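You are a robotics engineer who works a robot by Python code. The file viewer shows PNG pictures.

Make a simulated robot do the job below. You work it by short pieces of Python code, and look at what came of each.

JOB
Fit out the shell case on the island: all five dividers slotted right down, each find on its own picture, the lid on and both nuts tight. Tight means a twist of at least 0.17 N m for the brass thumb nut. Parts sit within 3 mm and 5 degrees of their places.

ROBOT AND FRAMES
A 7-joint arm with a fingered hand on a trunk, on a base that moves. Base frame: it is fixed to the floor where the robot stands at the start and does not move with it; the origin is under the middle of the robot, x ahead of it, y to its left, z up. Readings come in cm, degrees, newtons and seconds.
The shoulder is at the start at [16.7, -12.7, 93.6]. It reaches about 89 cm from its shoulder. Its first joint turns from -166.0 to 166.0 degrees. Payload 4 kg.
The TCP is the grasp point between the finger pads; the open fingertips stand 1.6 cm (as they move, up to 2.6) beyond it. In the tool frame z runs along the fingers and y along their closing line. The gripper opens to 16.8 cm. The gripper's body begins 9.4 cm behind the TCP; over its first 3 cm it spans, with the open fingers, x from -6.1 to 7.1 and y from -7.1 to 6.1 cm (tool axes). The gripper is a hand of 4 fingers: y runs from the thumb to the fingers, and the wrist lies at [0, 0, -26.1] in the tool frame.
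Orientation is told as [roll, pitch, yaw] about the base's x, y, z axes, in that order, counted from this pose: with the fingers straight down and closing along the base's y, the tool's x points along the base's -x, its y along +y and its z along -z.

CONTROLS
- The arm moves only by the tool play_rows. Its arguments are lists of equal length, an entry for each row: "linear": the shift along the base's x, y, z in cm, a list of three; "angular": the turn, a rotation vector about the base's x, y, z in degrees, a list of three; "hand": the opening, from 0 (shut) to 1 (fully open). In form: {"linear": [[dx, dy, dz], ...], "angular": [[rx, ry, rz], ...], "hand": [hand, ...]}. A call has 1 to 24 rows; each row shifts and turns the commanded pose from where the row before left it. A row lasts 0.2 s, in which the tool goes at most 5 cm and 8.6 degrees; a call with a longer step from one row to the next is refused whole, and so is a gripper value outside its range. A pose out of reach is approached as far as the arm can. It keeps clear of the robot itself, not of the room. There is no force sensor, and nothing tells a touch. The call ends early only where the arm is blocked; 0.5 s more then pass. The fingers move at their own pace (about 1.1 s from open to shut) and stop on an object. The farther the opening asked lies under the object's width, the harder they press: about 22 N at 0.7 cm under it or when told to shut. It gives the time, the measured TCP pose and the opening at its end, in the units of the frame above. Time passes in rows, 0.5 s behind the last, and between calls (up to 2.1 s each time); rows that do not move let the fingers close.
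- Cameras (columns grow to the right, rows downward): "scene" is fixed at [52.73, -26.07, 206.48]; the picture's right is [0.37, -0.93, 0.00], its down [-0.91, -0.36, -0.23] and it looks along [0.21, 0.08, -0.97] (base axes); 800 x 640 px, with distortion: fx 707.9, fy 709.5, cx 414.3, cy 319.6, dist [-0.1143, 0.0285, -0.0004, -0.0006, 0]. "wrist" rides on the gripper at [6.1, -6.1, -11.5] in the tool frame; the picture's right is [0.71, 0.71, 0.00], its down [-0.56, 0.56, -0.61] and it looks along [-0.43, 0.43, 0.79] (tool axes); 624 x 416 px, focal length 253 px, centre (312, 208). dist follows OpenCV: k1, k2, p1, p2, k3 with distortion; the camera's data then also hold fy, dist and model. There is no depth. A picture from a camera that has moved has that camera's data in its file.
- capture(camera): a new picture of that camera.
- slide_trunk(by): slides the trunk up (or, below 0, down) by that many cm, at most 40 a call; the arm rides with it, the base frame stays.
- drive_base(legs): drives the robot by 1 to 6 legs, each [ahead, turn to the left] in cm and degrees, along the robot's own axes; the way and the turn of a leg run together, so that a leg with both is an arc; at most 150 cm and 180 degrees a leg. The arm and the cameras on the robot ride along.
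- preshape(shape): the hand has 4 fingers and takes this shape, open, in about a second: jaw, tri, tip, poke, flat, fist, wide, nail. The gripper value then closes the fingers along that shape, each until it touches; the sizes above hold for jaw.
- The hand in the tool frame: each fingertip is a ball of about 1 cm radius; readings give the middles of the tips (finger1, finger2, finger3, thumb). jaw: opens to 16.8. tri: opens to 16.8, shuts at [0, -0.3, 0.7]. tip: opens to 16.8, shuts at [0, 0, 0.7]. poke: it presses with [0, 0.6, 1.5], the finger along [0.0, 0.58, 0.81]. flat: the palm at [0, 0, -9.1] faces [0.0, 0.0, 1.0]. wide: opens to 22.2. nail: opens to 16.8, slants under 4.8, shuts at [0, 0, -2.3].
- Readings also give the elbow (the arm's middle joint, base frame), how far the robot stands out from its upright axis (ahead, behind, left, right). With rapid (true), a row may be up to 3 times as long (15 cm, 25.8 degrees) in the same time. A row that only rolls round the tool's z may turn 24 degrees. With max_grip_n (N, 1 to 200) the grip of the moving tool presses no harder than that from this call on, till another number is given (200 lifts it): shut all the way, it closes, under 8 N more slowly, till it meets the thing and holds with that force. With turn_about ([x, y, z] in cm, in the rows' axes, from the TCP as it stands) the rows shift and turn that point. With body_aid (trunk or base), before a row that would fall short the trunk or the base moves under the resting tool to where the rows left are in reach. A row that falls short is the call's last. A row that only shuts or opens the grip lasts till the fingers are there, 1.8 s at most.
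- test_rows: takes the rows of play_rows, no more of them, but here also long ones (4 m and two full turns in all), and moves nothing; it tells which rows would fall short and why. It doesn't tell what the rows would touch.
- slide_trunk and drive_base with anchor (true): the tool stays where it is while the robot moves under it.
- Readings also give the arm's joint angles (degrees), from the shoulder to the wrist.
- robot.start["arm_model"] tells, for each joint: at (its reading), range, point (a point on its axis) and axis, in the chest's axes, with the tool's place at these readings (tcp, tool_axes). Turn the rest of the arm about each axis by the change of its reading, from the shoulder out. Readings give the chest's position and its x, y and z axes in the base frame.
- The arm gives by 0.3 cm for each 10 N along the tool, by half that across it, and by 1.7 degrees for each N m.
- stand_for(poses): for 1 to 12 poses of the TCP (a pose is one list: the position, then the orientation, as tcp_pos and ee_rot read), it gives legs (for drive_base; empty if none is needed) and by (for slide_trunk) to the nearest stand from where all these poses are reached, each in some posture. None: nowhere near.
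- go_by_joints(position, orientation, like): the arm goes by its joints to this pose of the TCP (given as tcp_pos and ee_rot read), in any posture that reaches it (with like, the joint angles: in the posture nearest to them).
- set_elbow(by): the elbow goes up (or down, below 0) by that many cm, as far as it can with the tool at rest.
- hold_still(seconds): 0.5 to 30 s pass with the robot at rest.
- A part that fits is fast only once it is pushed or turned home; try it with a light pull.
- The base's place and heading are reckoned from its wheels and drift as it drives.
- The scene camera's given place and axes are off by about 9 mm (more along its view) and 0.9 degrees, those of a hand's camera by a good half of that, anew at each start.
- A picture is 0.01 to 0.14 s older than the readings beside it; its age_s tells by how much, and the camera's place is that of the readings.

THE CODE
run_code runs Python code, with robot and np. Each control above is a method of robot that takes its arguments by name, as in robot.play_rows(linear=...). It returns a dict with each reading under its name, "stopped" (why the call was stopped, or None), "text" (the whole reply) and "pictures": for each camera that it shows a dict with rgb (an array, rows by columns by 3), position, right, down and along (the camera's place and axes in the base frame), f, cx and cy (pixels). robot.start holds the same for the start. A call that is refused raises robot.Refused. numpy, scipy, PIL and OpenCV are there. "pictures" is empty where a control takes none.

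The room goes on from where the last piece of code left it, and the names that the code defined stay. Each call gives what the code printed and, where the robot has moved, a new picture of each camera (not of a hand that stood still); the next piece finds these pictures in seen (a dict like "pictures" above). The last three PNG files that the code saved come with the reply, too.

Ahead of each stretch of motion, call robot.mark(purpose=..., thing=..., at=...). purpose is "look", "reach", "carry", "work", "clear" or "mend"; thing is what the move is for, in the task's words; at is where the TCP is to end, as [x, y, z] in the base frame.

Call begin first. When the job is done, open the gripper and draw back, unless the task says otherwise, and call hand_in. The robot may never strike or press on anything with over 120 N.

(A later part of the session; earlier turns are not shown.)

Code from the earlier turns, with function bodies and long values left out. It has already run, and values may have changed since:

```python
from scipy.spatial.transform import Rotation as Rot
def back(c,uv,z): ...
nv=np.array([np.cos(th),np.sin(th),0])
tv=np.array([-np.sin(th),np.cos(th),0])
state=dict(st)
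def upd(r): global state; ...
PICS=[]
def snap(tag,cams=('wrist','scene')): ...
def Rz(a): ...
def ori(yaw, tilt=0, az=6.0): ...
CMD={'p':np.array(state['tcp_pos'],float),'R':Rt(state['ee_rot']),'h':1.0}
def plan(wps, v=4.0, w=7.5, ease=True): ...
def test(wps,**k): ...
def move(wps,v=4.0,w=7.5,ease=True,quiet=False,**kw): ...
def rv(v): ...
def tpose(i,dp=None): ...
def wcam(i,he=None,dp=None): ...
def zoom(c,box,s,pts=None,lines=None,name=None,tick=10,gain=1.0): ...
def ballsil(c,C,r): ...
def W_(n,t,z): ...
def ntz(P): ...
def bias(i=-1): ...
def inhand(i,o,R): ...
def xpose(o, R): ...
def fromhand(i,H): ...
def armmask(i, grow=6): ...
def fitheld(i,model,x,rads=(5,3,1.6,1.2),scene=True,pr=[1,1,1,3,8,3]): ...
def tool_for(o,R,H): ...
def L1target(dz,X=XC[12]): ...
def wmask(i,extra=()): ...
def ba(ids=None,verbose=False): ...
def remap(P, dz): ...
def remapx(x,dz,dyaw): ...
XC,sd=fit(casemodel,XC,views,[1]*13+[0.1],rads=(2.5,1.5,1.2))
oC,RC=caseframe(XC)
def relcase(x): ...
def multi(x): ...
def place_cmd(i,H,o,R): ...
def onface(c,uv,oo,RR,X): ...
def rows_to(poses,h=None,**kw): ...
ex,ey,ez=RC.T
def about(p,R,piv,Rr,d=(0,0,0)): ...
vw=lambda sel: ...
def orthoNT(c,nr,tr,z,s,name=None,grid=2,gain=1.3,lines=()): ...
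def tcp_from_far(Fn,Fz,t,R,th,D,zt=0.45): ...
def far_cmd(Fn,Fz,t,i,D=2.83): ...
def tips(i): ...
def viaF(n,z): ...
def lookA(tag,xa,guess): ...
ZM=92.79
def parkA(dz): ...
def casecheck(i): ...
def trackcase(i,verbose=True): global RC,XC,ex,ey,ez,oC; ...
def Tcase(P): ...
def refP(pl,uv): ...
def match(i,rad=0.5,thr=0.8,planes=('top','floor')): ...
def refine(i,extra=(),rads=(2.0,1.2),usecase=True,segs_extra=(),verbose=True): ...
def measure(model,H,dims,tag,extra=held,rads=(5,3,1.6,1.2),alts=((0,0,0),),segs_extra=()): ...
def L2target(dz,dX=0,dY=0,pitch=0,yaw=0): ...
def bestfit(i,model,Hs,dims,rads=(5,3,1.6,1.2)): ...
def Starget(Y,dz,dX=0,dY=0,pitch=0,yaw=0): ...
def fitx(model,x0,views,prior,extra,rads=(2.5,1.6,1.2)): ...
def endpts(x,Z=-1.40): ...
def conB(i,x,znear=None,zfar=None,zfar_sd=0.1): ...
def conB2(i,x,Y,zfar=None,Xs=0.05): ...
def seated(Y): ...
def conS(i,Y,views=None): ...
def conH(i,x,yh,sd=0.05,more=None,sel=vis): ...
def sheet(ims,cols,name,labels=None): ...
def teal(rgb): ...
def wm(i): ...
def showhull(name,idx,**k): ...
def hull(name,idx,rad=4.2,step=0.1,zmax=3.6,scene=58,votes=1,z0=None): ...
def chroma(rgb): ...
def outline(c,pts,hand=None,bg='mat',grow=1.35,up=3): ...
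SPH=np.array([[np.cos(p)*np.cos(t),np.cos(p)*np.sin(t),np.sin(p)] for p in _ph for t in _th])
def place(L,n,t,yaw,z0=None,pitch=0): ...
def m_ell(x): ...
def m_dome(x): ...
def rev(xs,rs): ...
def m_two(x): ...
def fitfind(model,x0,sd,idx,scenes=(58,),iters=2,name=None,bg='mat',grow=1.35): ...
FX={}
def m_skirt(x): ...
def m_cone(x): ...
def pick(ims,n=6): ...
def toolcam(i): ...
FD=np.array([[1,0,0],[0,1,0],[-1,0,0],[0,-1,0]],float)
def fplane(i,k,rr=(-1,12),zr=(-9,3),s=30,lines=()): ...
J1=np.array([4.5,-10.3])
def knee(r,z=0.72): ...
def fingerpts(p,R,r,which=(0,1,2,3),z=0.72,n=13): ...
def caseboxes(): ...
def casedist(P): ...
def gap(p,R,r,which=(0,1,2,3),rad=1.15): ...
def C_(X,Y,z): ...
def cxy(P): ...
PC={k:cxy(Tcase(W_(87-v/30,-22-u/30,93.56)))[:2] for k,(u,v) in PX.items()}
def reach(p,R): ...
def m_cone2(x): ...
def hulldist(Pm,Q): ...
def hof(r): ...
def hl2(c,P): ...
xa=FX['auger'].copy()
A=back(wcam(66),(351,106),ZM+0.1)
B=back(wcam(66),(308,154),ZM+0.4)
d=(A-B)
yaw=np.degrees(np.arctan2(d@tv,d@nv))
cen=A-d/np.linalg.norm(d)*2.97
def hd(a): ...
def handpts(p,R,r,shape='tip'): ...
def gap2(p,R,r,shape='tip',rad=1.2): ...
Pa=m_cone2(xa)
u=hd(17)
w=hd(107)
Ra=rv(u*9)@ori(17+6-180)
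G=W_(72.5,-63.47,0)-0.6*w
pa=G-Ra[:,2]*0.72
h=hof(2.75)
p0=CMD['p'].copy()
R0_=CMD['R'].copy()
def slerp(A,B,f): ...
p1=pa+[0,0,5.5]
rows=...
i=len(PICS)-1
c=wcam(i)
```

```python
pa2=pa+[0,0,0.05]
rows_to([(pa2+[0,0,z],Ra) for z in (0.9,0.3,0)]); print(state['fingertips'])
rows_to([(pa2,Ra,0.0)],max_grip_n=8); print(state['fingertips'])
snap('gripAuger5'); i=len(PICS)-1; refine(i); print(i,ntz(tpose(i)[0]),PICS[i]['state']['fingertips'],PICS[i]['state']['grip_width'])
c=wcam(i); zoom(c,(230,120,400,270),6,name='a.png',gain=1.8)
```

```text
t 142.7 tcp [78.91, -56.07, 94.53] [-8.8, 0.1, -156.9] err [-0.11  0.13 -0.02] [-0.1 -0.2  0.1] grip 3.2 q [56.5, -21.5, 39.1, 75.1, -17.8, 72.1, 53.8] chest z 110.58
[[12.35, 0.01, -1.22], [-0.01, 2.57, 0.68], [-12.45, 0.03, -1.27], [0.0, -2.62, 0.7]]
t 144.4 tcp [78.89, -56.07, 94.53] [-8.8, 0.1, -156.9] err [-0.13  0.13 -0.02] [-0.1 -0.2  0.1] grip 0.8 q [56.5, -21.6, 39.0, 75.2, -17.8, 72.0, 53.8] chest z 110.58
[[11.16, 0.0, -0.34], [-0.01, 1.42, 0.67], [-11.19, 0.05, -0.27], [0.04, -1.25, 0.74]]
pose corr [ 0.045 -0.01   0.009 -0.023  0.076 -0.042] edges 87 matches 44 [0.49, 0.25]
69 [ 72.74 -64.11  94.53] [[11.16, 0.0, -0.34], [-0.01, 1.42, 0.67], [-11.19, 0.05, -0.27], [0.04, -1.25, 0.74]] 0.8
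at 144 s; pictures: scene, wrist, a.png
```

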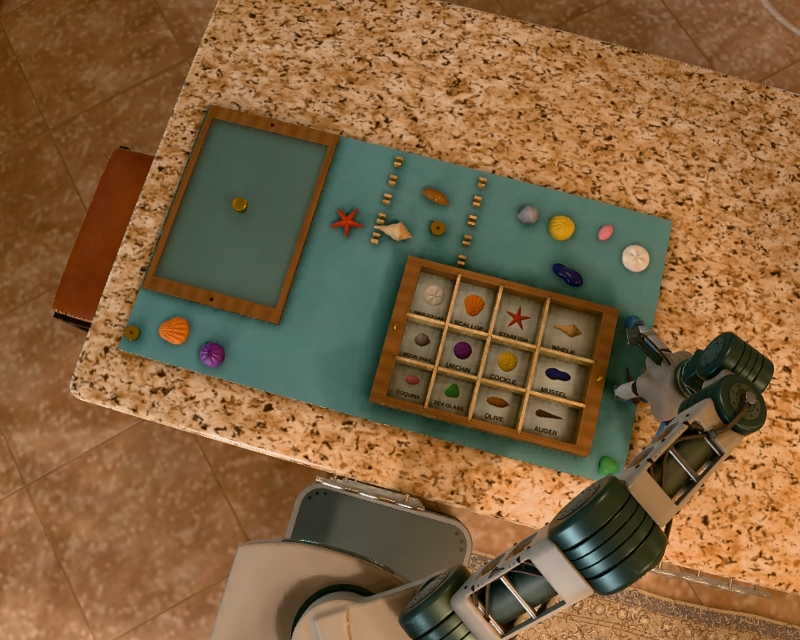

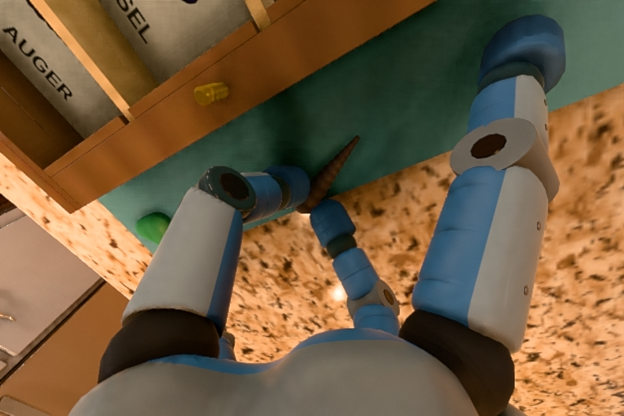

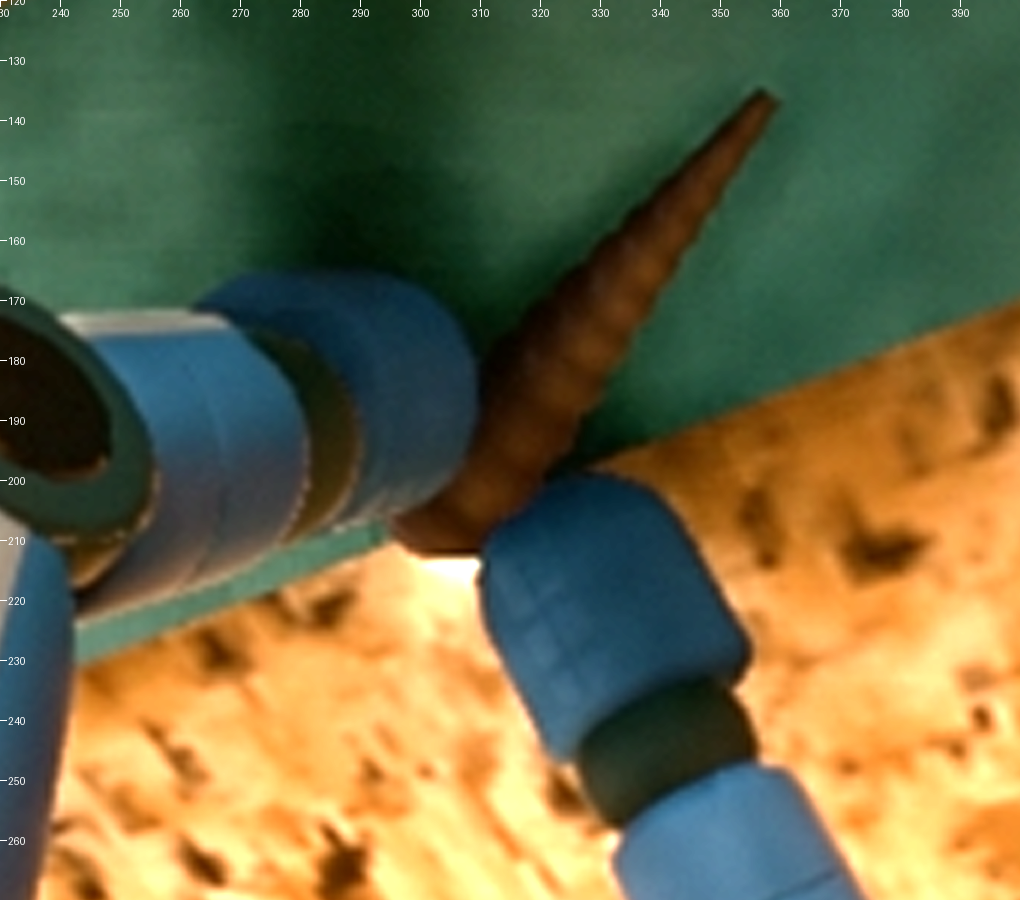

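```python
robot.mark(purpose='carry',thing='auger',at=C_(-7.3,-9.5,97).round(1).tolist())
rows_to([(pa2+[0,0,z],Ra,0.0) for z in (0.2,0.7,1.5,2.3)]); print(state['fingertips'])
snap('liftAuger2'); i=len(PICS)-1; print(i,PICS[i]['state']['fingertips'],PICS[i]['state']['grip_width'])
c=wcam(i); zoom(c,(230,120,400,270),6,name='a.png',gain=1.8)
```

```text
t 145.7 tcp [78.93, -55.97, 96.86] [-8.8, 0.1, -156.8] err [-0.09  0.23  0.01] [-0.1 -0.2  0.2] grip 0.79 q [55.0, -19.0, 37.3, 73.4, -21.4, 75.4, 56.6] chest z 110.4
[[10.95, 0.04, 0.03], [-0.01, 1.42, 0.67], [-10.86, -0.05, 0.02], [0.04, -1.25, 0.74]]
70 [[10.95, 0.04, 0.03], [-0.01, 1.42, 0.67], [-10.86, -0.05, 0.02], [0.04, -1.25, 0.74]] 0.79
at 146 s; pictures: scene, wrist, a.png
```

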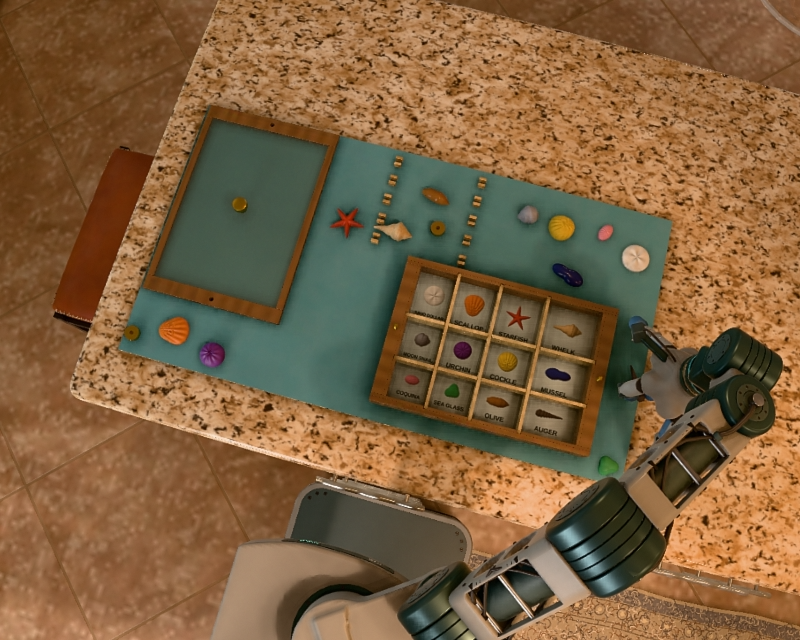

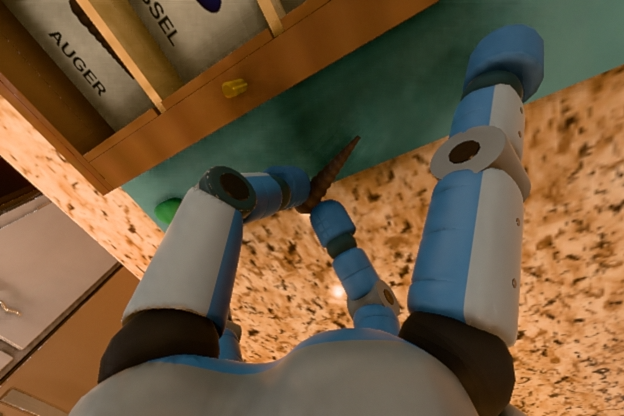

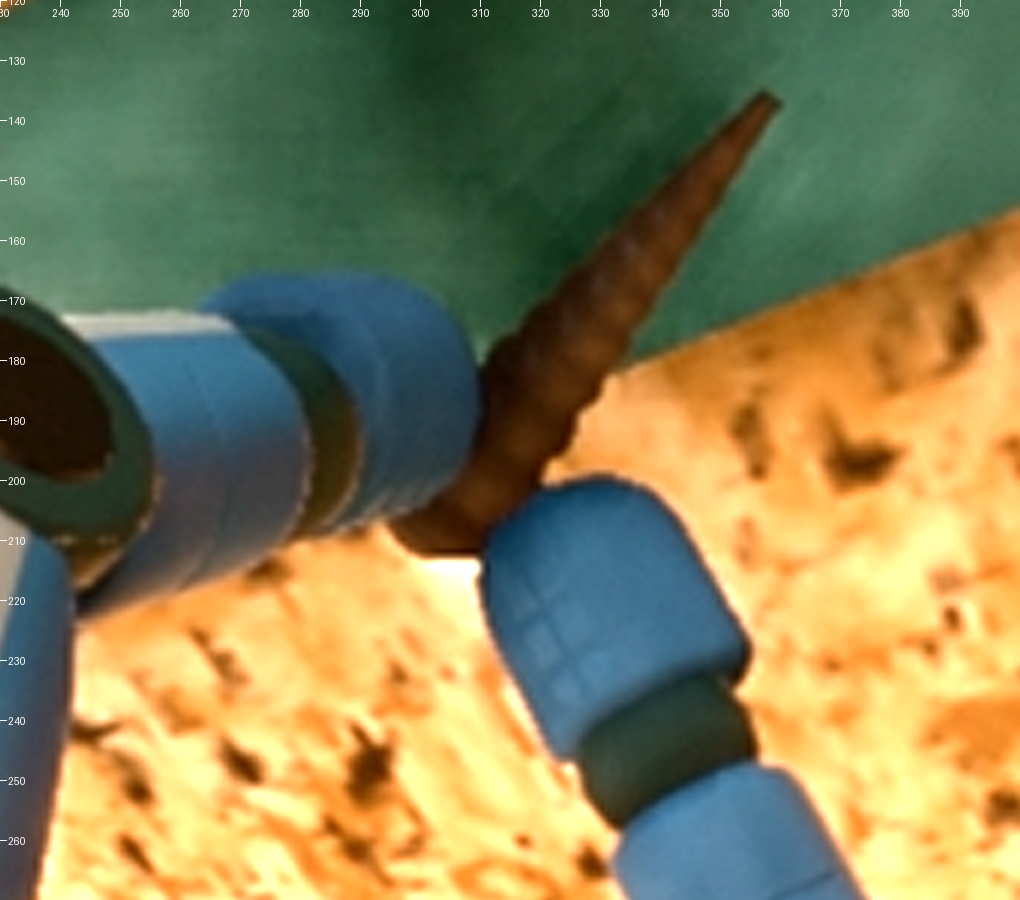

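```python
c=wcam(69); A=back(c,(358,136),ZM+0.1); B=back(c,(305,207),ZM+0.35); print(ntz(A),ntz(B))
d=A-B; xa[2]=np.degrees(np.arctan2(d@tv,d@nv)); cen=A-hd(xa[2])*2.97; xa[:2]=cen@nv,cen@tv; print(xa[:3])
zoom(c,(230,120,400,270),6,lines=[(hl2(c,m_cone2(xa)),'yellow')],name='a.png',gain=1.8)
p_,R_=tpose(69); HP=(m_cone2(xa)-p_)@R_; Hc=(W_(xa[0],xa[1],ZM)-p_)@R_; Hd=R_.T@hd(xa[2]); Hup=R_.T@np.array([0,0,1.]); print(Hc,Hd,Hup)
def outerpts(p,R,lo=10.4):
    O=[]
    for T in ([12.35,-1.2],[11.2,-0.3],[10.4,0.3]):
        if T[0]<lo-1e-6: continue
        Q=np.linspace(T,knee(*T),16); O+=[np.outer(Q[:,0],FD[k])+np.outer(Q[:,1],[0,0,1]) for k in (0,2)]
    return p+np.concatenate(O)@R.T
def handgap(p,R,rs,shape):
    g=min(casedist(fingerpts(p,R,r,(1,3) if shape=='tip' else (0,1,2,3),n=25)).min() for r in rs)-1.2
    return min(g,casedist(outerpts(p,R)).min()-1.3) if shape=='tip' else g
def lowest(XY,R,rs,shape,m=0.1,hp=None,hc=None):
    hp=HP if hp is None else hp; hc=Hc if hc is None else hc
    p=C_(*XY,0)-R@hc; lo,hi=94.5,103
    for _ in range(10):
        p[2]=(lo+hi)/2
        if handgap(p,R,rs,shape)>m and (p+hp@R.T)[:,2].min()>93.62: hi=p[2]
        else: lo=p[2]
    p[2]=hi; return p
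def cell(name):
    X,Y=PC[name]; xs=[-XC[5],XC[12]-.25,XC[12]+.25,XC[11]-.25,XC[11]+.25,XC[5]]; ys=[-XC[4],XC[10]-.25,XC[10]+.25,XC[9]-.25,XC[9]+.25,XC[8]-.25,XC[8]+.25,XC[4]]
    i=np.searchsorted(xs,X); j=np.searchsorted(ys,Y); return xs[i-1],xs[i],ys[j-1],ys[j]
def room(name,P):
    Q=(P-oC)@RC; x0,x1,y0,y1=cell(name); return np.round([Q[:,0].min()-x0,x1-Q[:,0].max(),Q[:,1].min()-y0,y1-Q[:,1].max()],2)
def table(name,R,rs,shape,dxs=(0,-0.3,-0.6,-0.8),dys=(0,)):
    for dx in dxs:
        for dy in dys:
            p=lowest(PC[name]+[dx,dy],R,rs,shape); P=p+HP@R.T
            print(dx,dy,'tcp',cxy(p),'drop %.2f lowest %.2f'%((p+R@Hc)[2]-93.56,P[:,2].min()-93.56),'room',room(name,P))
for tl in (0,6,10):
    Rp=rv(ex*tl)@ori(-261); dd=Rp@Hd; print('tilt',tl,'heading',np.degrees(np.arctan2(dd@ey,dd@ex)).round(1),'dz',dd[2].round(2)); table('auger',Rp,(1.55,1.95),'tip')
```

```text
[ 76.89 -61.73  92.89] [ 72.08 -64.5   93.14]
[ 74.31478387 -63.21448136  29.95873171]
[ 1.76910135 -0.1164471   1.78444976] [ 0.97498697 -0.21951701  0.03482368] [ 0.00075819 -0.15339278 -0.98816501]
tilt 0 heading -74.6 dz -0.03
0 0 tcp [-7.12 -8.79 98.37] drop 3.02 lowest 2.91 room [2.53 1.3  1.58 1.31]
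-0.3 0 tcp [-7.42 -8.79 98.22] drop 2.87 lowest 2.76 room [2.23 1.6  1.58 1.31]
-0.6 0 tcp [-7.72 -8.79 98.12] drop 2.77 lowest 2.66 room [1.93 1.9  1.58 1.31]
-0.8 0 tcp [-7.92 -8.79 98.34] drop 3.00 lowest 2.88 room [1.73 2.1  1.58 1.31]
tilt 6 heading -74.4 dz -0.14
0 0 tcp [-7.12 -8.98 98.35] drop 2.83 lowest 2.42 room [2.53 1.3  1.6  1.36]
-0.3 0 tcp [-7.42 -8.98 98.21] drop 2.69 lowest 2.28 room [2.23 1.6  1.6  1.36]
-0.6 0 tcp [-7.72 -8.98 98.11] drop 2.59 lowest 2.18 room [1.93 1.9  1.6  1.36]
-0.8 0 tcp [-7.92 -8.98 98.35] drop 2.83 lowest 2.42 room [1.73 2.1  1.6  1.36]
tilt 10 heading -74.3 dz -0.2
0 0 tcp [-7.12 -9.13 98.34] drop 2.72 lowest 2.11 room [2.53 1.3  1.63 1.41]
-0.3 0 tcp [-7.42 -9.13 98.19] drop 2.57 lowest 1.96 room [2.23 1.6  1.63 1.41]
-0.6 0 tcp [-7.72 -9.13 98.1 ] drop 2.48 lowest 1.87 room [1.93 1.9  1.63 1.41]
-0.8 0 tcp [-7.92 -9.13 98.35] drop 2.73 lowest 2.12 room [1.73 2.1  1.63 1.41]
at 146 s; pictures: a.png
```

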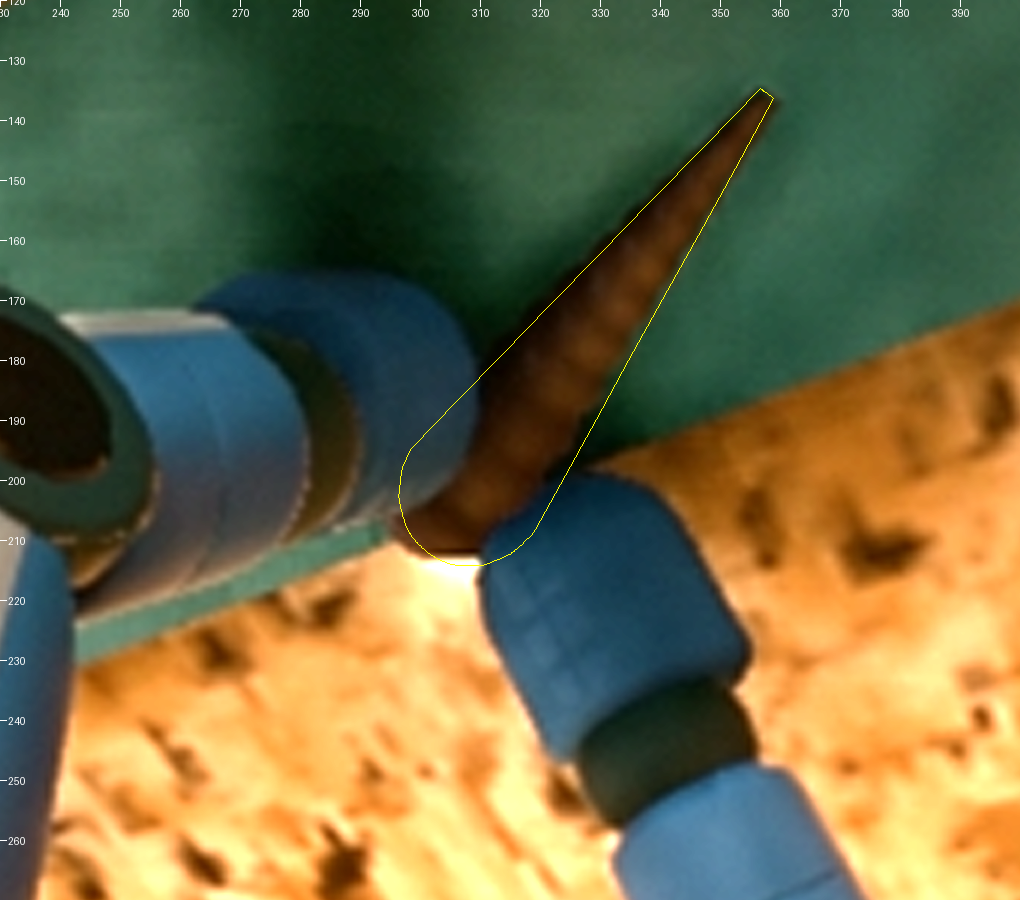

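```python
def handgap(p,R,rs,shape):
    g=min(casedist(fingerpts(p,R,r,(1,3) if shape=='tip' else (0,1,2,3),n=25)).min() for r in rs)-1.15
    return min(g,casedist(outerpts(p,R)).min()-1.25) if shape=='tip' else g
for yw in (-262,-268,-274):
  for tl in (8,12):
    Rp=rv(ex*tl)@ori(yw); dd=Rp@Hd; print('yaw',yw,'tilt',tl,'heading',np.degrees(np.arctan2(dd@ey,dd@ex)).round(1),'dz',dd[2].round(2)); table('auger',Rp,(1.55,1.65),'tip',dxs=(-0.3,-0.55))
    Rm=slerp(CMD['R'],Rp,0.5); r=robot.test_rows(linear=[[0,0,4],(C_(-7.5,-9.2,98)-CMD['p']-[0,0,4]).tolist()],angular=[np.degrees(Rot.from_matrix(Rm@CMD['R'].T).as_rotvec()).tolist()]*2,hand=[0,0]); print(r['text'].split('\n')[0][:150])
```

```text
yaw -262 tilt 8 heading -75.4 dz -0.17
-0.3 0 tcp [-7.39 -9.05 97.89] drop 2.31 lowest 1.80 room [2.26 1.65 1.6  1.38]
-0.55 0 tcp [-7.64 -9.05 97.51] drop 1.94 lowest 1.43 room [2.01 1.9  1.6  1.38]
every row is in reach
yaw -262 tilt 12 heading -75.2 dz -0.24
-0.3 0 tcp [-7.39 -9.19 97.88] drop 2.21 lowest 1.50 room [2.26 1.65 1.64 1.44]
-0.55 0 tcp [-7.64 -9.19 97.64] drop 1.97 lowest 1.26 room [2.01 1.9  1.64 1.44]
would fall short: row 1 (row 1: the arm can't take that pose from this posture; short by 0.7 cm and 8.0 degrees; another posture of the arm reaches th
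yaw -268 tilt 8 heading -81.5 dz -0.17
-0.3 0 tcp [-7.2  -9.04 98.1 ] drop 2.53 lowest 2.01 room [2.49 1.94 1.55 1.35]
-0.55 0 tcp [-7.45 -9.04 97.81] drop 2.24 lowest 1.72 room [2.24 2.19 1.55 1.35]
every row is in reach
yaw -268 tilt 12 heading -81.3 dz -0.24
-0.3 0 tcp [-7.2  -9.19 98.1 ] drop 2.43 lowest 1.71 room [2.49 1.94 1.59 1.41]
-0.55 0 tcp [-7.45 -9.19 97.81] drop 2.14 lowest 1.42 room [2.24 2.19 1.59 1.41]
would fall short: row 1 (row 1: the arm can't take that pose from this posture; short by 0.7 cm and 8.0 degrees; another posture of the arm reaches th
yaw -274 tilt 8 heading -87.5 dz -0.17
-0.3 0 tcp [-7.02 -9.05 98.24] drop 2.67 lowest 2.15 room [2.7  1.71 1.52 1.32]
-0.55 0 tcp [-7.27 -9.05 98.04] drop 2.47 lowest 1.95 room [2.45 1.96 1.52 1.32]
every row is in reach
yaw -274 tilt 12 heading -87.5 dz -0.24
-0.3 0 tcp [-7.02 -9.2  98.25] drop 2.58 lowest 1.85 room [2.7  1.71 1.56 1.38]
-0.55 0 tcp [-7.27 -9.2  98.06] drop 2.39 lowest 1.66 room [2.45 1.96 1.56 1.38]
would fall short: row 1 (row 1: the arm can't take that pose from this posture; short by 0.7 cm and 8.0 degrees; another posture of the arm reaches th
at 146 s; pictures: scene, wrist
```

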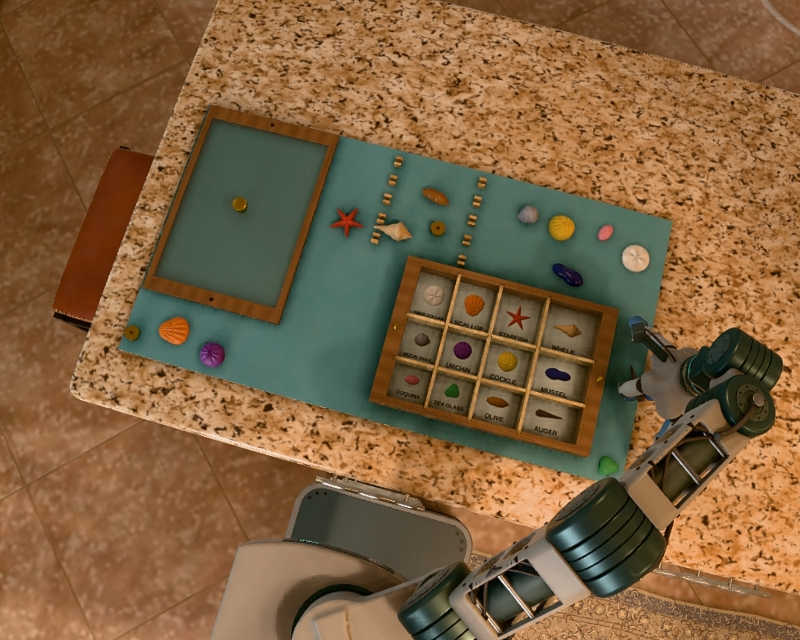

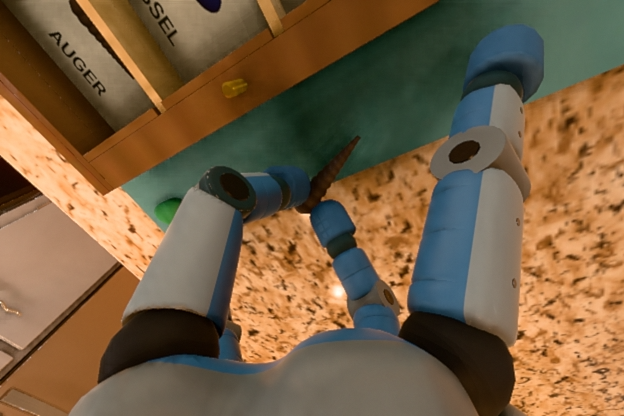

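```python
Rp=rv(ex*8)@Rz(-117)@Ra; dd=Rp@Hd; print('heading',np.degrees(np.arctan2(dd@ey,dd@ex)).round(1),'up',(RC.T@Rp@Hup).round(2)); table('auger',Rp,(1.55,1.65),'tip',dxs=(0,-0.2,-0.4,-0.6))
pp=lowest(PC['auger']+[-0.3,0],Rp,(1.55,1.65),'tip')
p0=CMD['p'].copy()
wps=[(p0+[0,0,3.0]-nv*0.5,slerp(Ra,Rp,0.03),0),(W_(69.5,-59,101.8),slerp(Ra,Rp,0.25),0),(pp+[0,0,3.6]-ey*1.5,slerp(Ra,Rp,0.85),0),(pp+[0,0,1.8],Rp,0,2)]
def pathgap(wps,rs,shape,hp=None,**k):
    lin,ang,hand,*_=plan(wps,**k); p,R=CMD['p'].copy(),CMD['R'].copy(); out=[]
    for l,a in zip(lin,ang):
        p=p+l; R=rv(np.array(a))@R; g=handgap(p,R,rs,shape)
        if hp is not None: g=min(g,casedist(p+hp@R.T).min())
        out.append(round(float(g),1))
    return out
print(pathgap(wps,(1.55,),'tip',HP)); r=test(wps)
```

```text
heading -87.4 up [-0.   -0.14  0.99]
0 0 tcp [-6.99 -9.   98.04] drop 2.51 lowest 2.09 room [2.95 1.46 1.51 1.3 ]
-0.2 0 tcp [-7.19 -9.   97.93] drop 2.39 lowest 1.98 room [2.75 1.66 1.51 1.3 ]
-0.4 0 tcp [-7.39 -9.   97.87] drop 2.33 lowest 1.92 room [2.55 1.86 1.51 1.3 ]
-0.6 0 tcp [-7.59 -9.   97.87] drop 2.33 lowest 1.92 room [2.35 2.06 1.51 1.3 ]
[2.9, 3.6, 2.8, 2.6, 2.4, 2.0, 1.8, 1.5, 1.6, 2.0, 2.6, 2.6, 2.6, 2.5, 1.9, 1.4, 0.9]
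17 every row is in reach
fingertips at the last pose, as now bent (base frame): [[69.7, -53.0, 98.1], [69.2, -42.0, 98.7], [71.3, -31.5, 101.1], [71.9, -42.3, 99.1]]
at 146 s; pictures: scene, wrist
```

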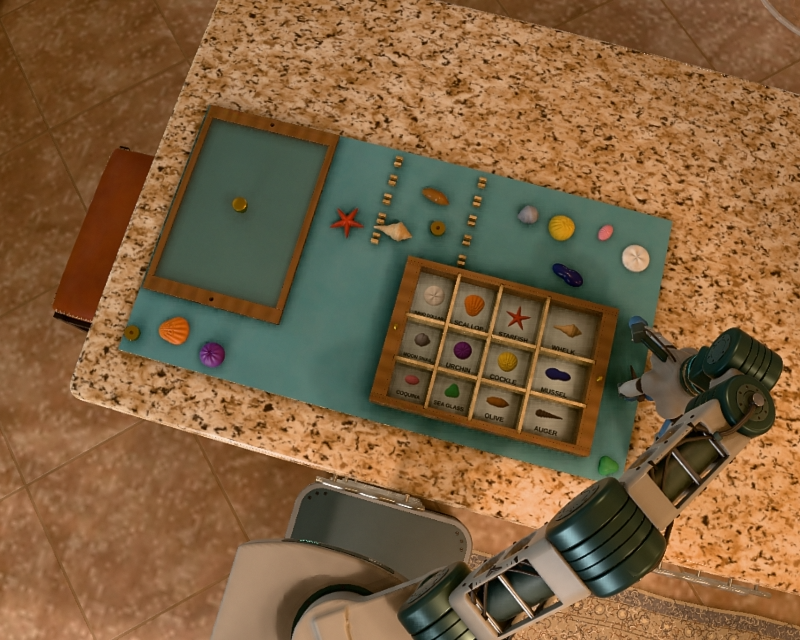

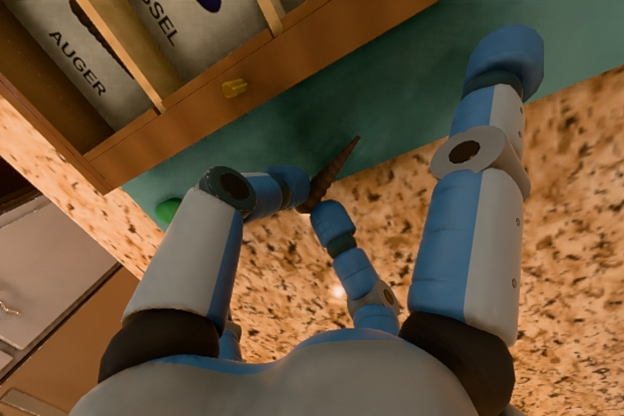

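```python
pp=lowest(PC['auger']+[-0.15,0],Rp,(1.55,1.65),'tip')
robot.mark(purpose='carry',thing='auger',at=pp.round(1).tolist())
wps[-1]=(pp+[0,0,1.5],Rp,0,2); wps[-2]=(pp+[0,0,3.6]-ey*1.5,slerp(Ra,Rp,0.85),0)
move(wps)
snap('hoverAuger'); i=len(PICS)-1; trackcase(i); refine(i); p_,R_=tpose(i); print(i,cxy(p_),cxy(CMD['p']),PICS[i]['state']['fingertips'],PICS[i]['state']['grip_width'])
c=wcam(i); zoom(c,(200,90,430,290),5,lines=[(hl2(c,p_+HP@R_.T),'yellow')],name='a.png',gain=1.5)
```

```text
t 149.5 tcp [70.51, -42.06, 99.36] [-7.6, -7.9, 86.2] err [-0.13  0.18 -0.1 ] [ 0.  -0.   0.3] grip 0.82 q [33.9, 2.4, -6.5, 128.8, -17.6, 53.4, 167.9] chest z 110.52
pose corr [ 0.041 -0.052  0.07  -0.032  0.062  0.029] edges 341 matches 39 [0.5, 0.36]
71 [-7.22 -8.91 99.4 ] [-7.14 -9.   99.46] [[10.95, 0.04, 0.03], [-0.01, 1.42, 0.67], [-10.93, 0.06, -0.13], [0.04, -1.25, 0.74]] 0.82
at 149 s; pictures: scene, wrist, a.png
```

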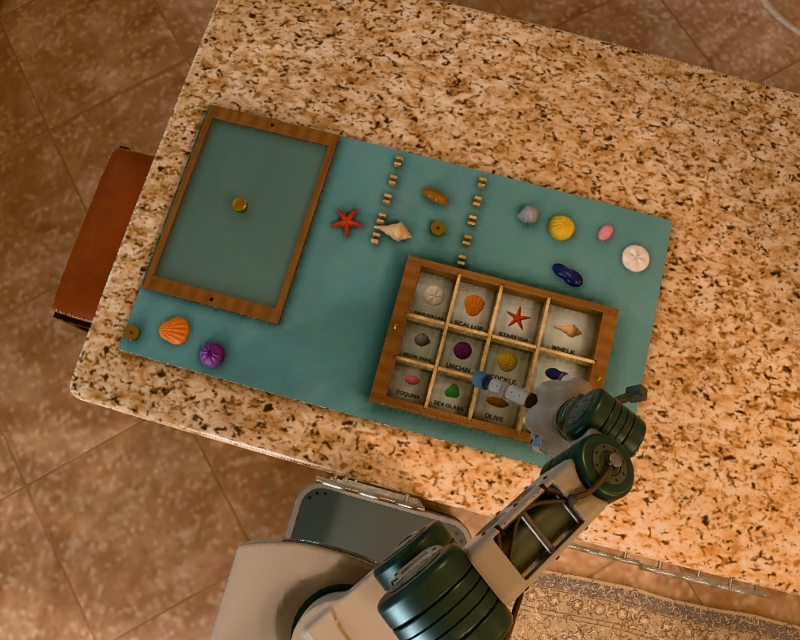

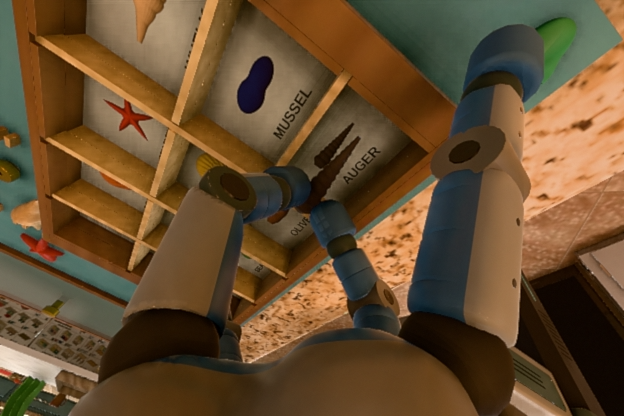

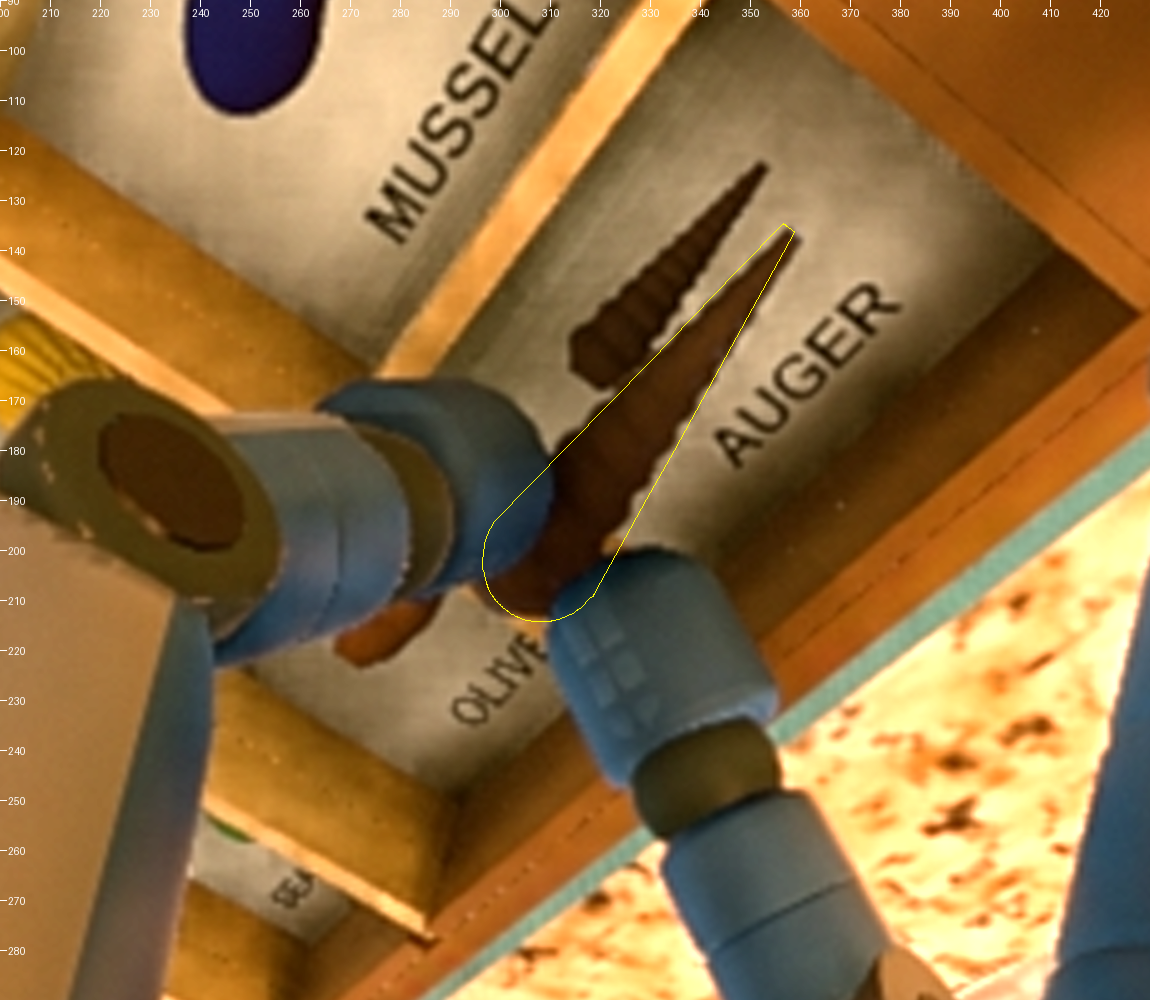

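```python
def corr(i):
    return CMD['p']-tpose(i)[0]
b=corr(71); pq=pp+b*0.7
rows_to([(pq+[0,0,0.7],Rp),(pq+[0,0,0.2],Rp),(pq,Rp)])
robot.mark(purpose='clear',thing='auger',at=(pq+[0,0,3]).round(1).tolist())
rows_to([(pq+[0,0,0.05],Rp,0.09),(pq+[0,0,0.15],Rp,0.10),(pq+[0,0,0.5],Rp,0.11),(pq+[0,0,1.5],Rp,0.13),(pq+[0,0,3.0],Rp,0.16)])
snap('relAuger'); i=len(PICS)-1; trackcase(i); refine(i); print(i)
c=wcam(i); zoom(c,(200,60,430,260),5,name='a.png',gain=1.5)
```

```text
t 150.4 tcp [70.66, -42.18, 97.92] [-7.5, -8.0, 86.2] err [-0.04  0.11 -0.09] [0.1 0.1 0.3] grip 0.82 q [33.7, 2.4, -4.7, 130.1, -16.5, 50.4, 166.6] chest z 110.52
t 152.3 tcp [70.81, -42.22, 100.97] [-7.5, -7.9, 86.1] err [ 0.11  0.07 -0.04] [0.  0.1 0.2] grip 2.53 q [33.5, 3.4, -7.6, 126.3, -19.2, 56.8, 169.4] chest z 110.52
pose corr [ 0.014 -0.026 -0.009 -0.066  0.047 -0.012] edges 356 matches 48 [0.48, 0.32]
72
at 152 s; pictures: scene, wrist, a.png
```

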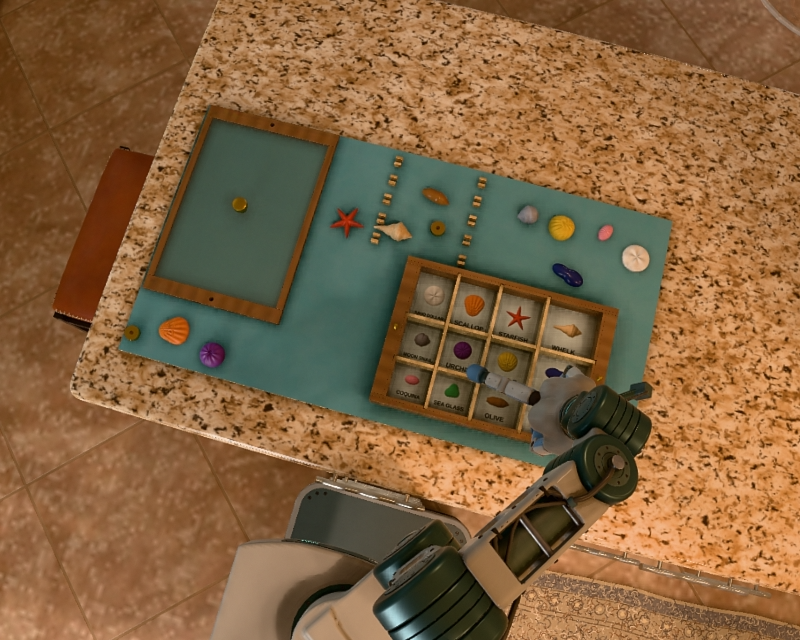

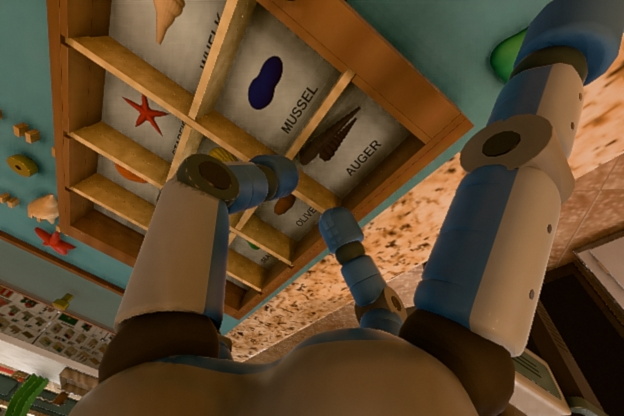

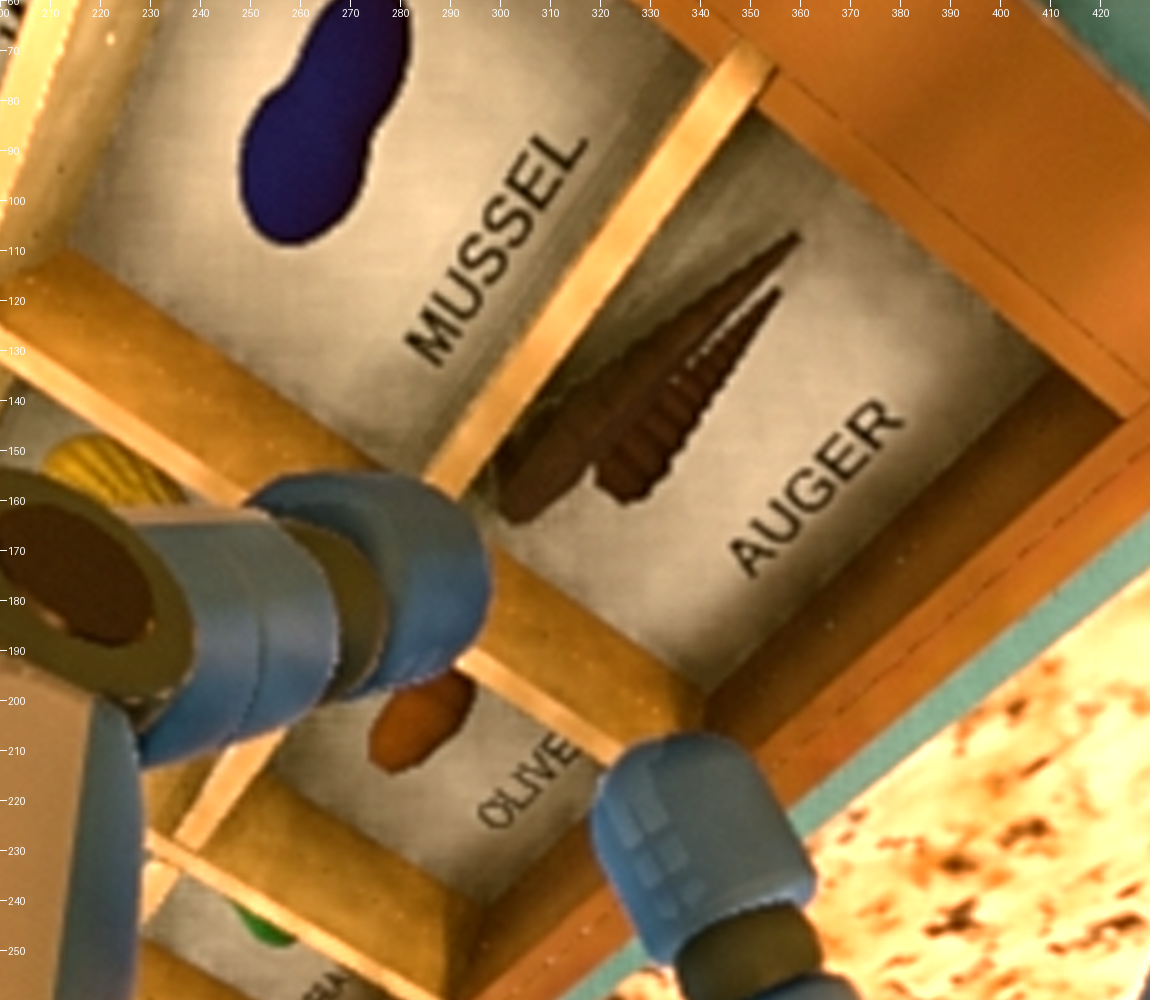

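```python
c=wcam(72); print(cxy(back(c,(359.5,106.5),93.65)),cxy(back(c,(306,156),94.0)),'print',cxy(back(c,(355.5,118),93.56)),cxy(back(c,(326,154),93.56)))
def m_tri(x): # n,t,yaw,arm,ball r,up,down
    a=np.radians([0,120,240]); S=SPH*[x[4],x[4],1]; S[:,2]*=np.where(S[:,2]>0,abs(x[5]),abs(x[6]))
    return place(np.concatenate([S+[x[3]*np.cos(b)*k,x[3]*np.sin(b)*k,0] for b,k in zip(a,(x[7],1,1))]),*x[:3])
FX['glass'],ims=fitfind(m_tri,[60.7,-61.65,-90,0.8,0.95,0.6,0.1,1.1],[1,1,20,.5,.5,.5,.5,.3],[2,3,9,13,59,60,61,62,63,64,65,67,69,70,71,72],name='glass',grow=1.2)
sheet(ims,6,'a.png')
sheet([zoom(wcam(64),(95,145,175,215),8,gain=1.5),zoom(wcam(65),(120,125,200,195),8,gain=1.5)],2,'b.png')
```

```text
[ -6.62 -13.52  93.65] [-5.73 -8.02 94.  ] print [ -6.94 -12.71  93.56] [-6.98 -9.01 93.56]
glass [ 60.72 -61.77 -86.98   0.76   0.95   0.64   0.07   1.3 ] [(2, 36, 0.4), (3, 18, 0.4), (9, 15, 0.2), (13, 16, 0.2), (61, 17, 0.2), (62, 15, 0.3), (63, 34, 0.2), (64, 34, 0.2), (65, 36, 0.3), ('s58', 36, 0.7)]
at 152 s; pictures: a.png, b.png
```

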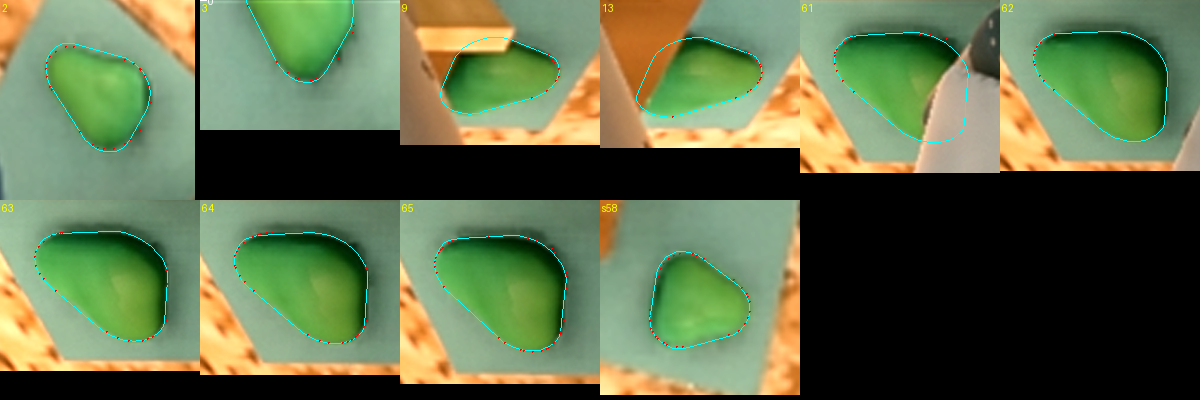

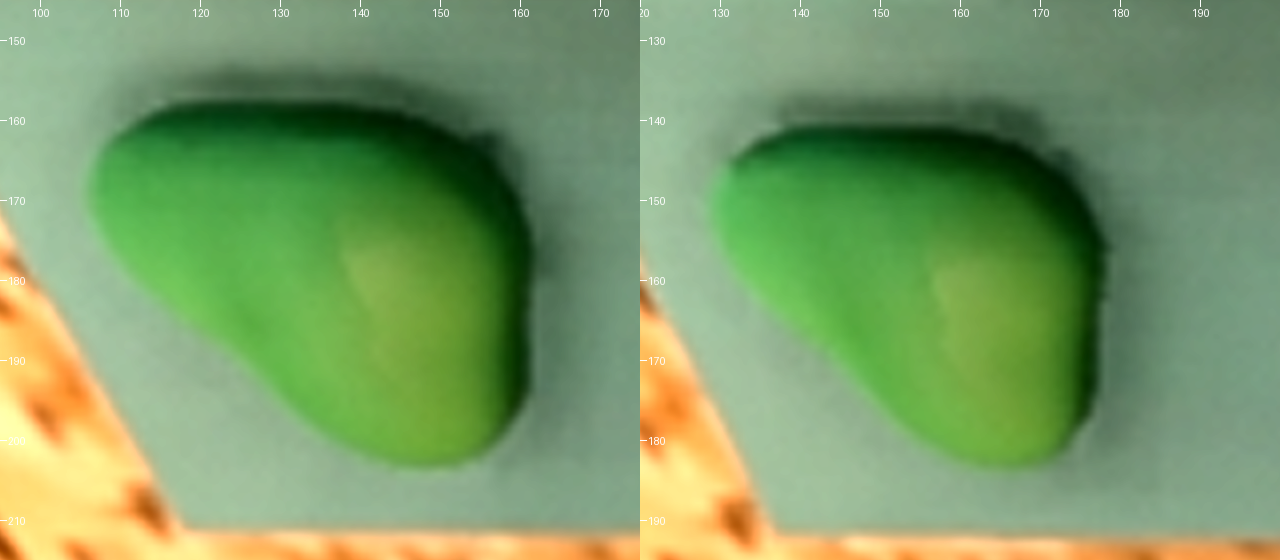

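```python
Pg=m_tri(FX['glass']); c=wcam(65)
print('mat edge',[ntz(back(c,uv,ZM)) for uv in ((150,191.8),(300,192.3))], 'corner',ntz(C_(-XC[7],-XC[6],96.67)))
def balls(p,R,r): return p+np.array([[0,r,0.7],[0,-r,0.7]])@R.T
for a in (12,15,18):
    u=hd(a); w=hd(a+90); Rg=rv(u*8.5)@ori(a+6-180)
    ap=W_(60.77,-62.76,0); r0=3.05
    Lt=ap+w*(2.33/np.cos(np.radians(a))+0.62+0.3); Lt[2]=ZM+1.22
    pg=Lt-Rg@np.array([0,-r0,0.7]); T=balls(pg,Rg,r0)
    print(a,[ntz(t) for t in T],'glass',(hulldist(Pg,T)-0.92).round(2),'case',round(handgap(pg,Rg,(r0+0.15,),'tip'),2),round(casedist(outerpts(pg,Rg)).min()-1.25,2))
```

```text
mat edge [array([ 59.13, -64.57,  92.79]), array([ 70.59, -64.62,  92.79])] corner [ 61.05 -57.84  96.67]
12 [array([ 61.34, -65.43,  93.11]), array([ 60.08, -59.53,  94.01])] glass [0.88 0.43] case 0.17 1.15
15 [array([ 61.47, -65.37,  93.11]), array([ 59.91, -59.54,  94.01])] glass [0.86 0.43] case 0.41 0.49
18 [array([ 61.59, -65.29,  93.11]), array([ 59.73, -59.56,  94.01])] glass [0.82 0.44] case -0.17 -0.17
at 152 s; pictures: none, as the robot has not moved
```

```python
a=14; u=hd(a); w=hd(a+90); Rg=rv(u*8.5)@ori(a+6-180); r0=3.3
Lt=ap+w*(2.33/np.cos(np.radians(a))+0.62+0.3); Lt[2]=ZM+1.21
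pg=Lt-Rg@np.array([0,-r0,0.7]); print([ntz(t) for t in balls(pg,Rg,r0)],handgap(pg,Rg,(r0+0.15,),'tip'))
def hr(r): return float(np.clip(2*(r-0.93)/16.8,0,1))
h=hr(r0); p0=CMD['p'].copy(); Rs=CMD['R'].copy()
wps=[(p0+[0,0,1.2]-tv*1.0,slerp(Rs,Rg,0.08),h),(W_(62,-61,102.3),slerp(Rs,Rg,0.8),h),(pg+[0,0,5.5],Rg,h),(pg+[0,0,1.8],Rg,h,2)]
print(pathgap(wps,(r0+.15,),'tip')); r=test(wps)
if 'every row' in r['text'] and min(pathgap(wps,(r0+.15,),'tip'))>0.5:
    robot.mark(purpose='reach',thing='sea glass',at=pg.round(1).tolist())
    move(wps)
    snap('preGlass'); i=len(PICS)-1; trackcase(i); refine(i); p_,R_=tpose(i); print(i,ntz(p_),ntz(CMD['p']),PICS[i]['state']['fingertips'],PICS[i]['state']['grip_width'])
    c=wcam(i); zoom(c,(200,90,430,290),5,lines=[(hl2(c,Pg),'yellow')],name='a.png',gain=1.5)
```

```text
[array([ 61.55, -65.87,  93.02]), array([ 59.97, -59.54,  94.  ])] 0.3345891855543437
[2.5, 3.2, 3.2, 3.1, 3.1, 3.1, 3.1, 3.1, 3.4, 4.0, 4.4, 4.4, 4.3, 3.8, 3.0, 2.4, 1.6, 0.7, 0.5]
19 every row is in reach
fingertips at the last pose, as now bent (base frame): [[78.7, -51.9, 97.2], [67.7, -57.9, 94.9], [55.4, -60.4, 97.2], [66.1, -53.7, 95.6]]
at 152 s; pictures: scene, wrist
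```

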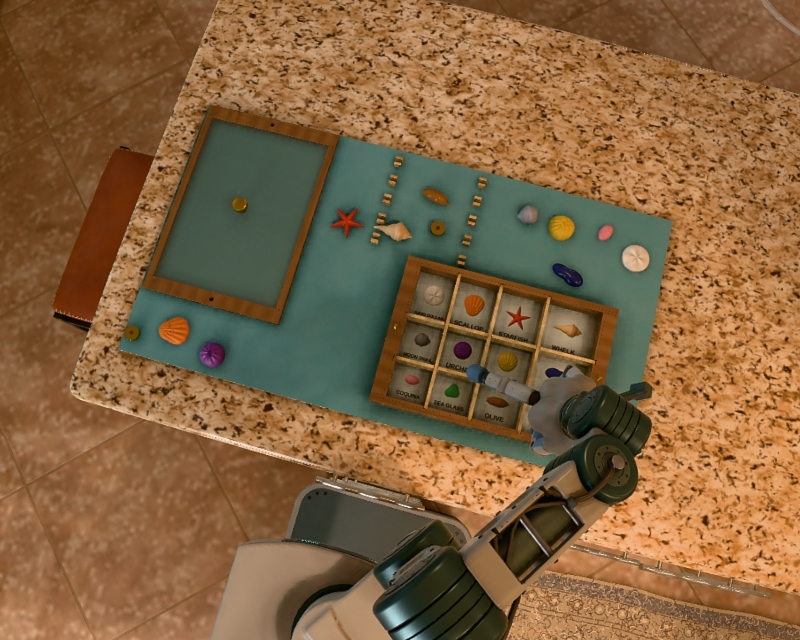

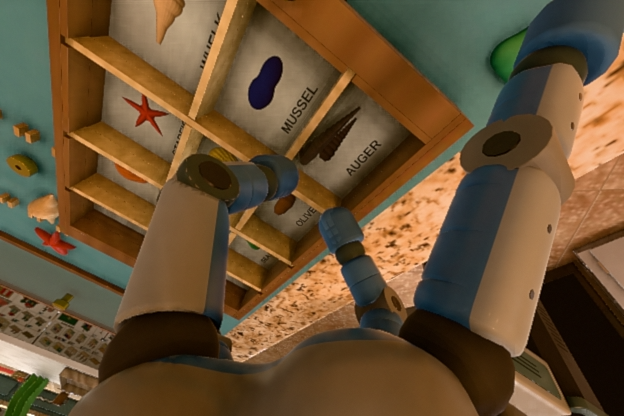

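```python
wps[2]=(pg+[0,0,5.5]-tv*0.4,Rg,h)
robot.mark(purpose='reach',thing='sea glass',at=pg.round(1).tolist())
move(wps)
def look(tag,P=None,box=(200,90,430,290),gain=1.5,track=True):
    snap(tag); i=len(PICS)-1
    if track: trackcase(i)
    refine(i); p_,R_=tpose(i); s_=PICS[i]['state']; print(i,'tcp',ntz(p_),'cmd',ntz(CMD['p']),s_['fingertips'],s_['grip_width'])
    c=wcam(i); L=[]
    if P is not None: L=[(hl2(c,(p_+HP@R_.T) if isinstance(P,str) else P),'yellow')]
    zoom(c,box,5,lines=L,name='a.png',gain=gain); return i
i=look('preGlass',Pg)
```

```text
t 156.6 tcp [67.09, -56.02, 96.0] [-8.6, 0.0, -159.8] err [ 0.08  0.09 -0.  ] [0.1 0.  0.2] grip 4.67 q [61.5, -20.7, 16.5, 107.5, -10.8, 62.8, 43.8] chest z 110.51
pose corr [-0.074  0.014 -0.041  0.079 -0.033 -0.055] edges 72 matches 36 [0.37, 0.19]
73 tcp [ 60.83 -62.72  95.9 ] cmd [ 60.78 -62.8   96.  ] [[12.49, -0.01, -1.26], [0.06, 3.34, 0.65], [-12.37, -0.05, -1.38], [0.01, -3.34, 0.74]] 4.67
at 157 s; pictures: scene, wrist, a.png
```

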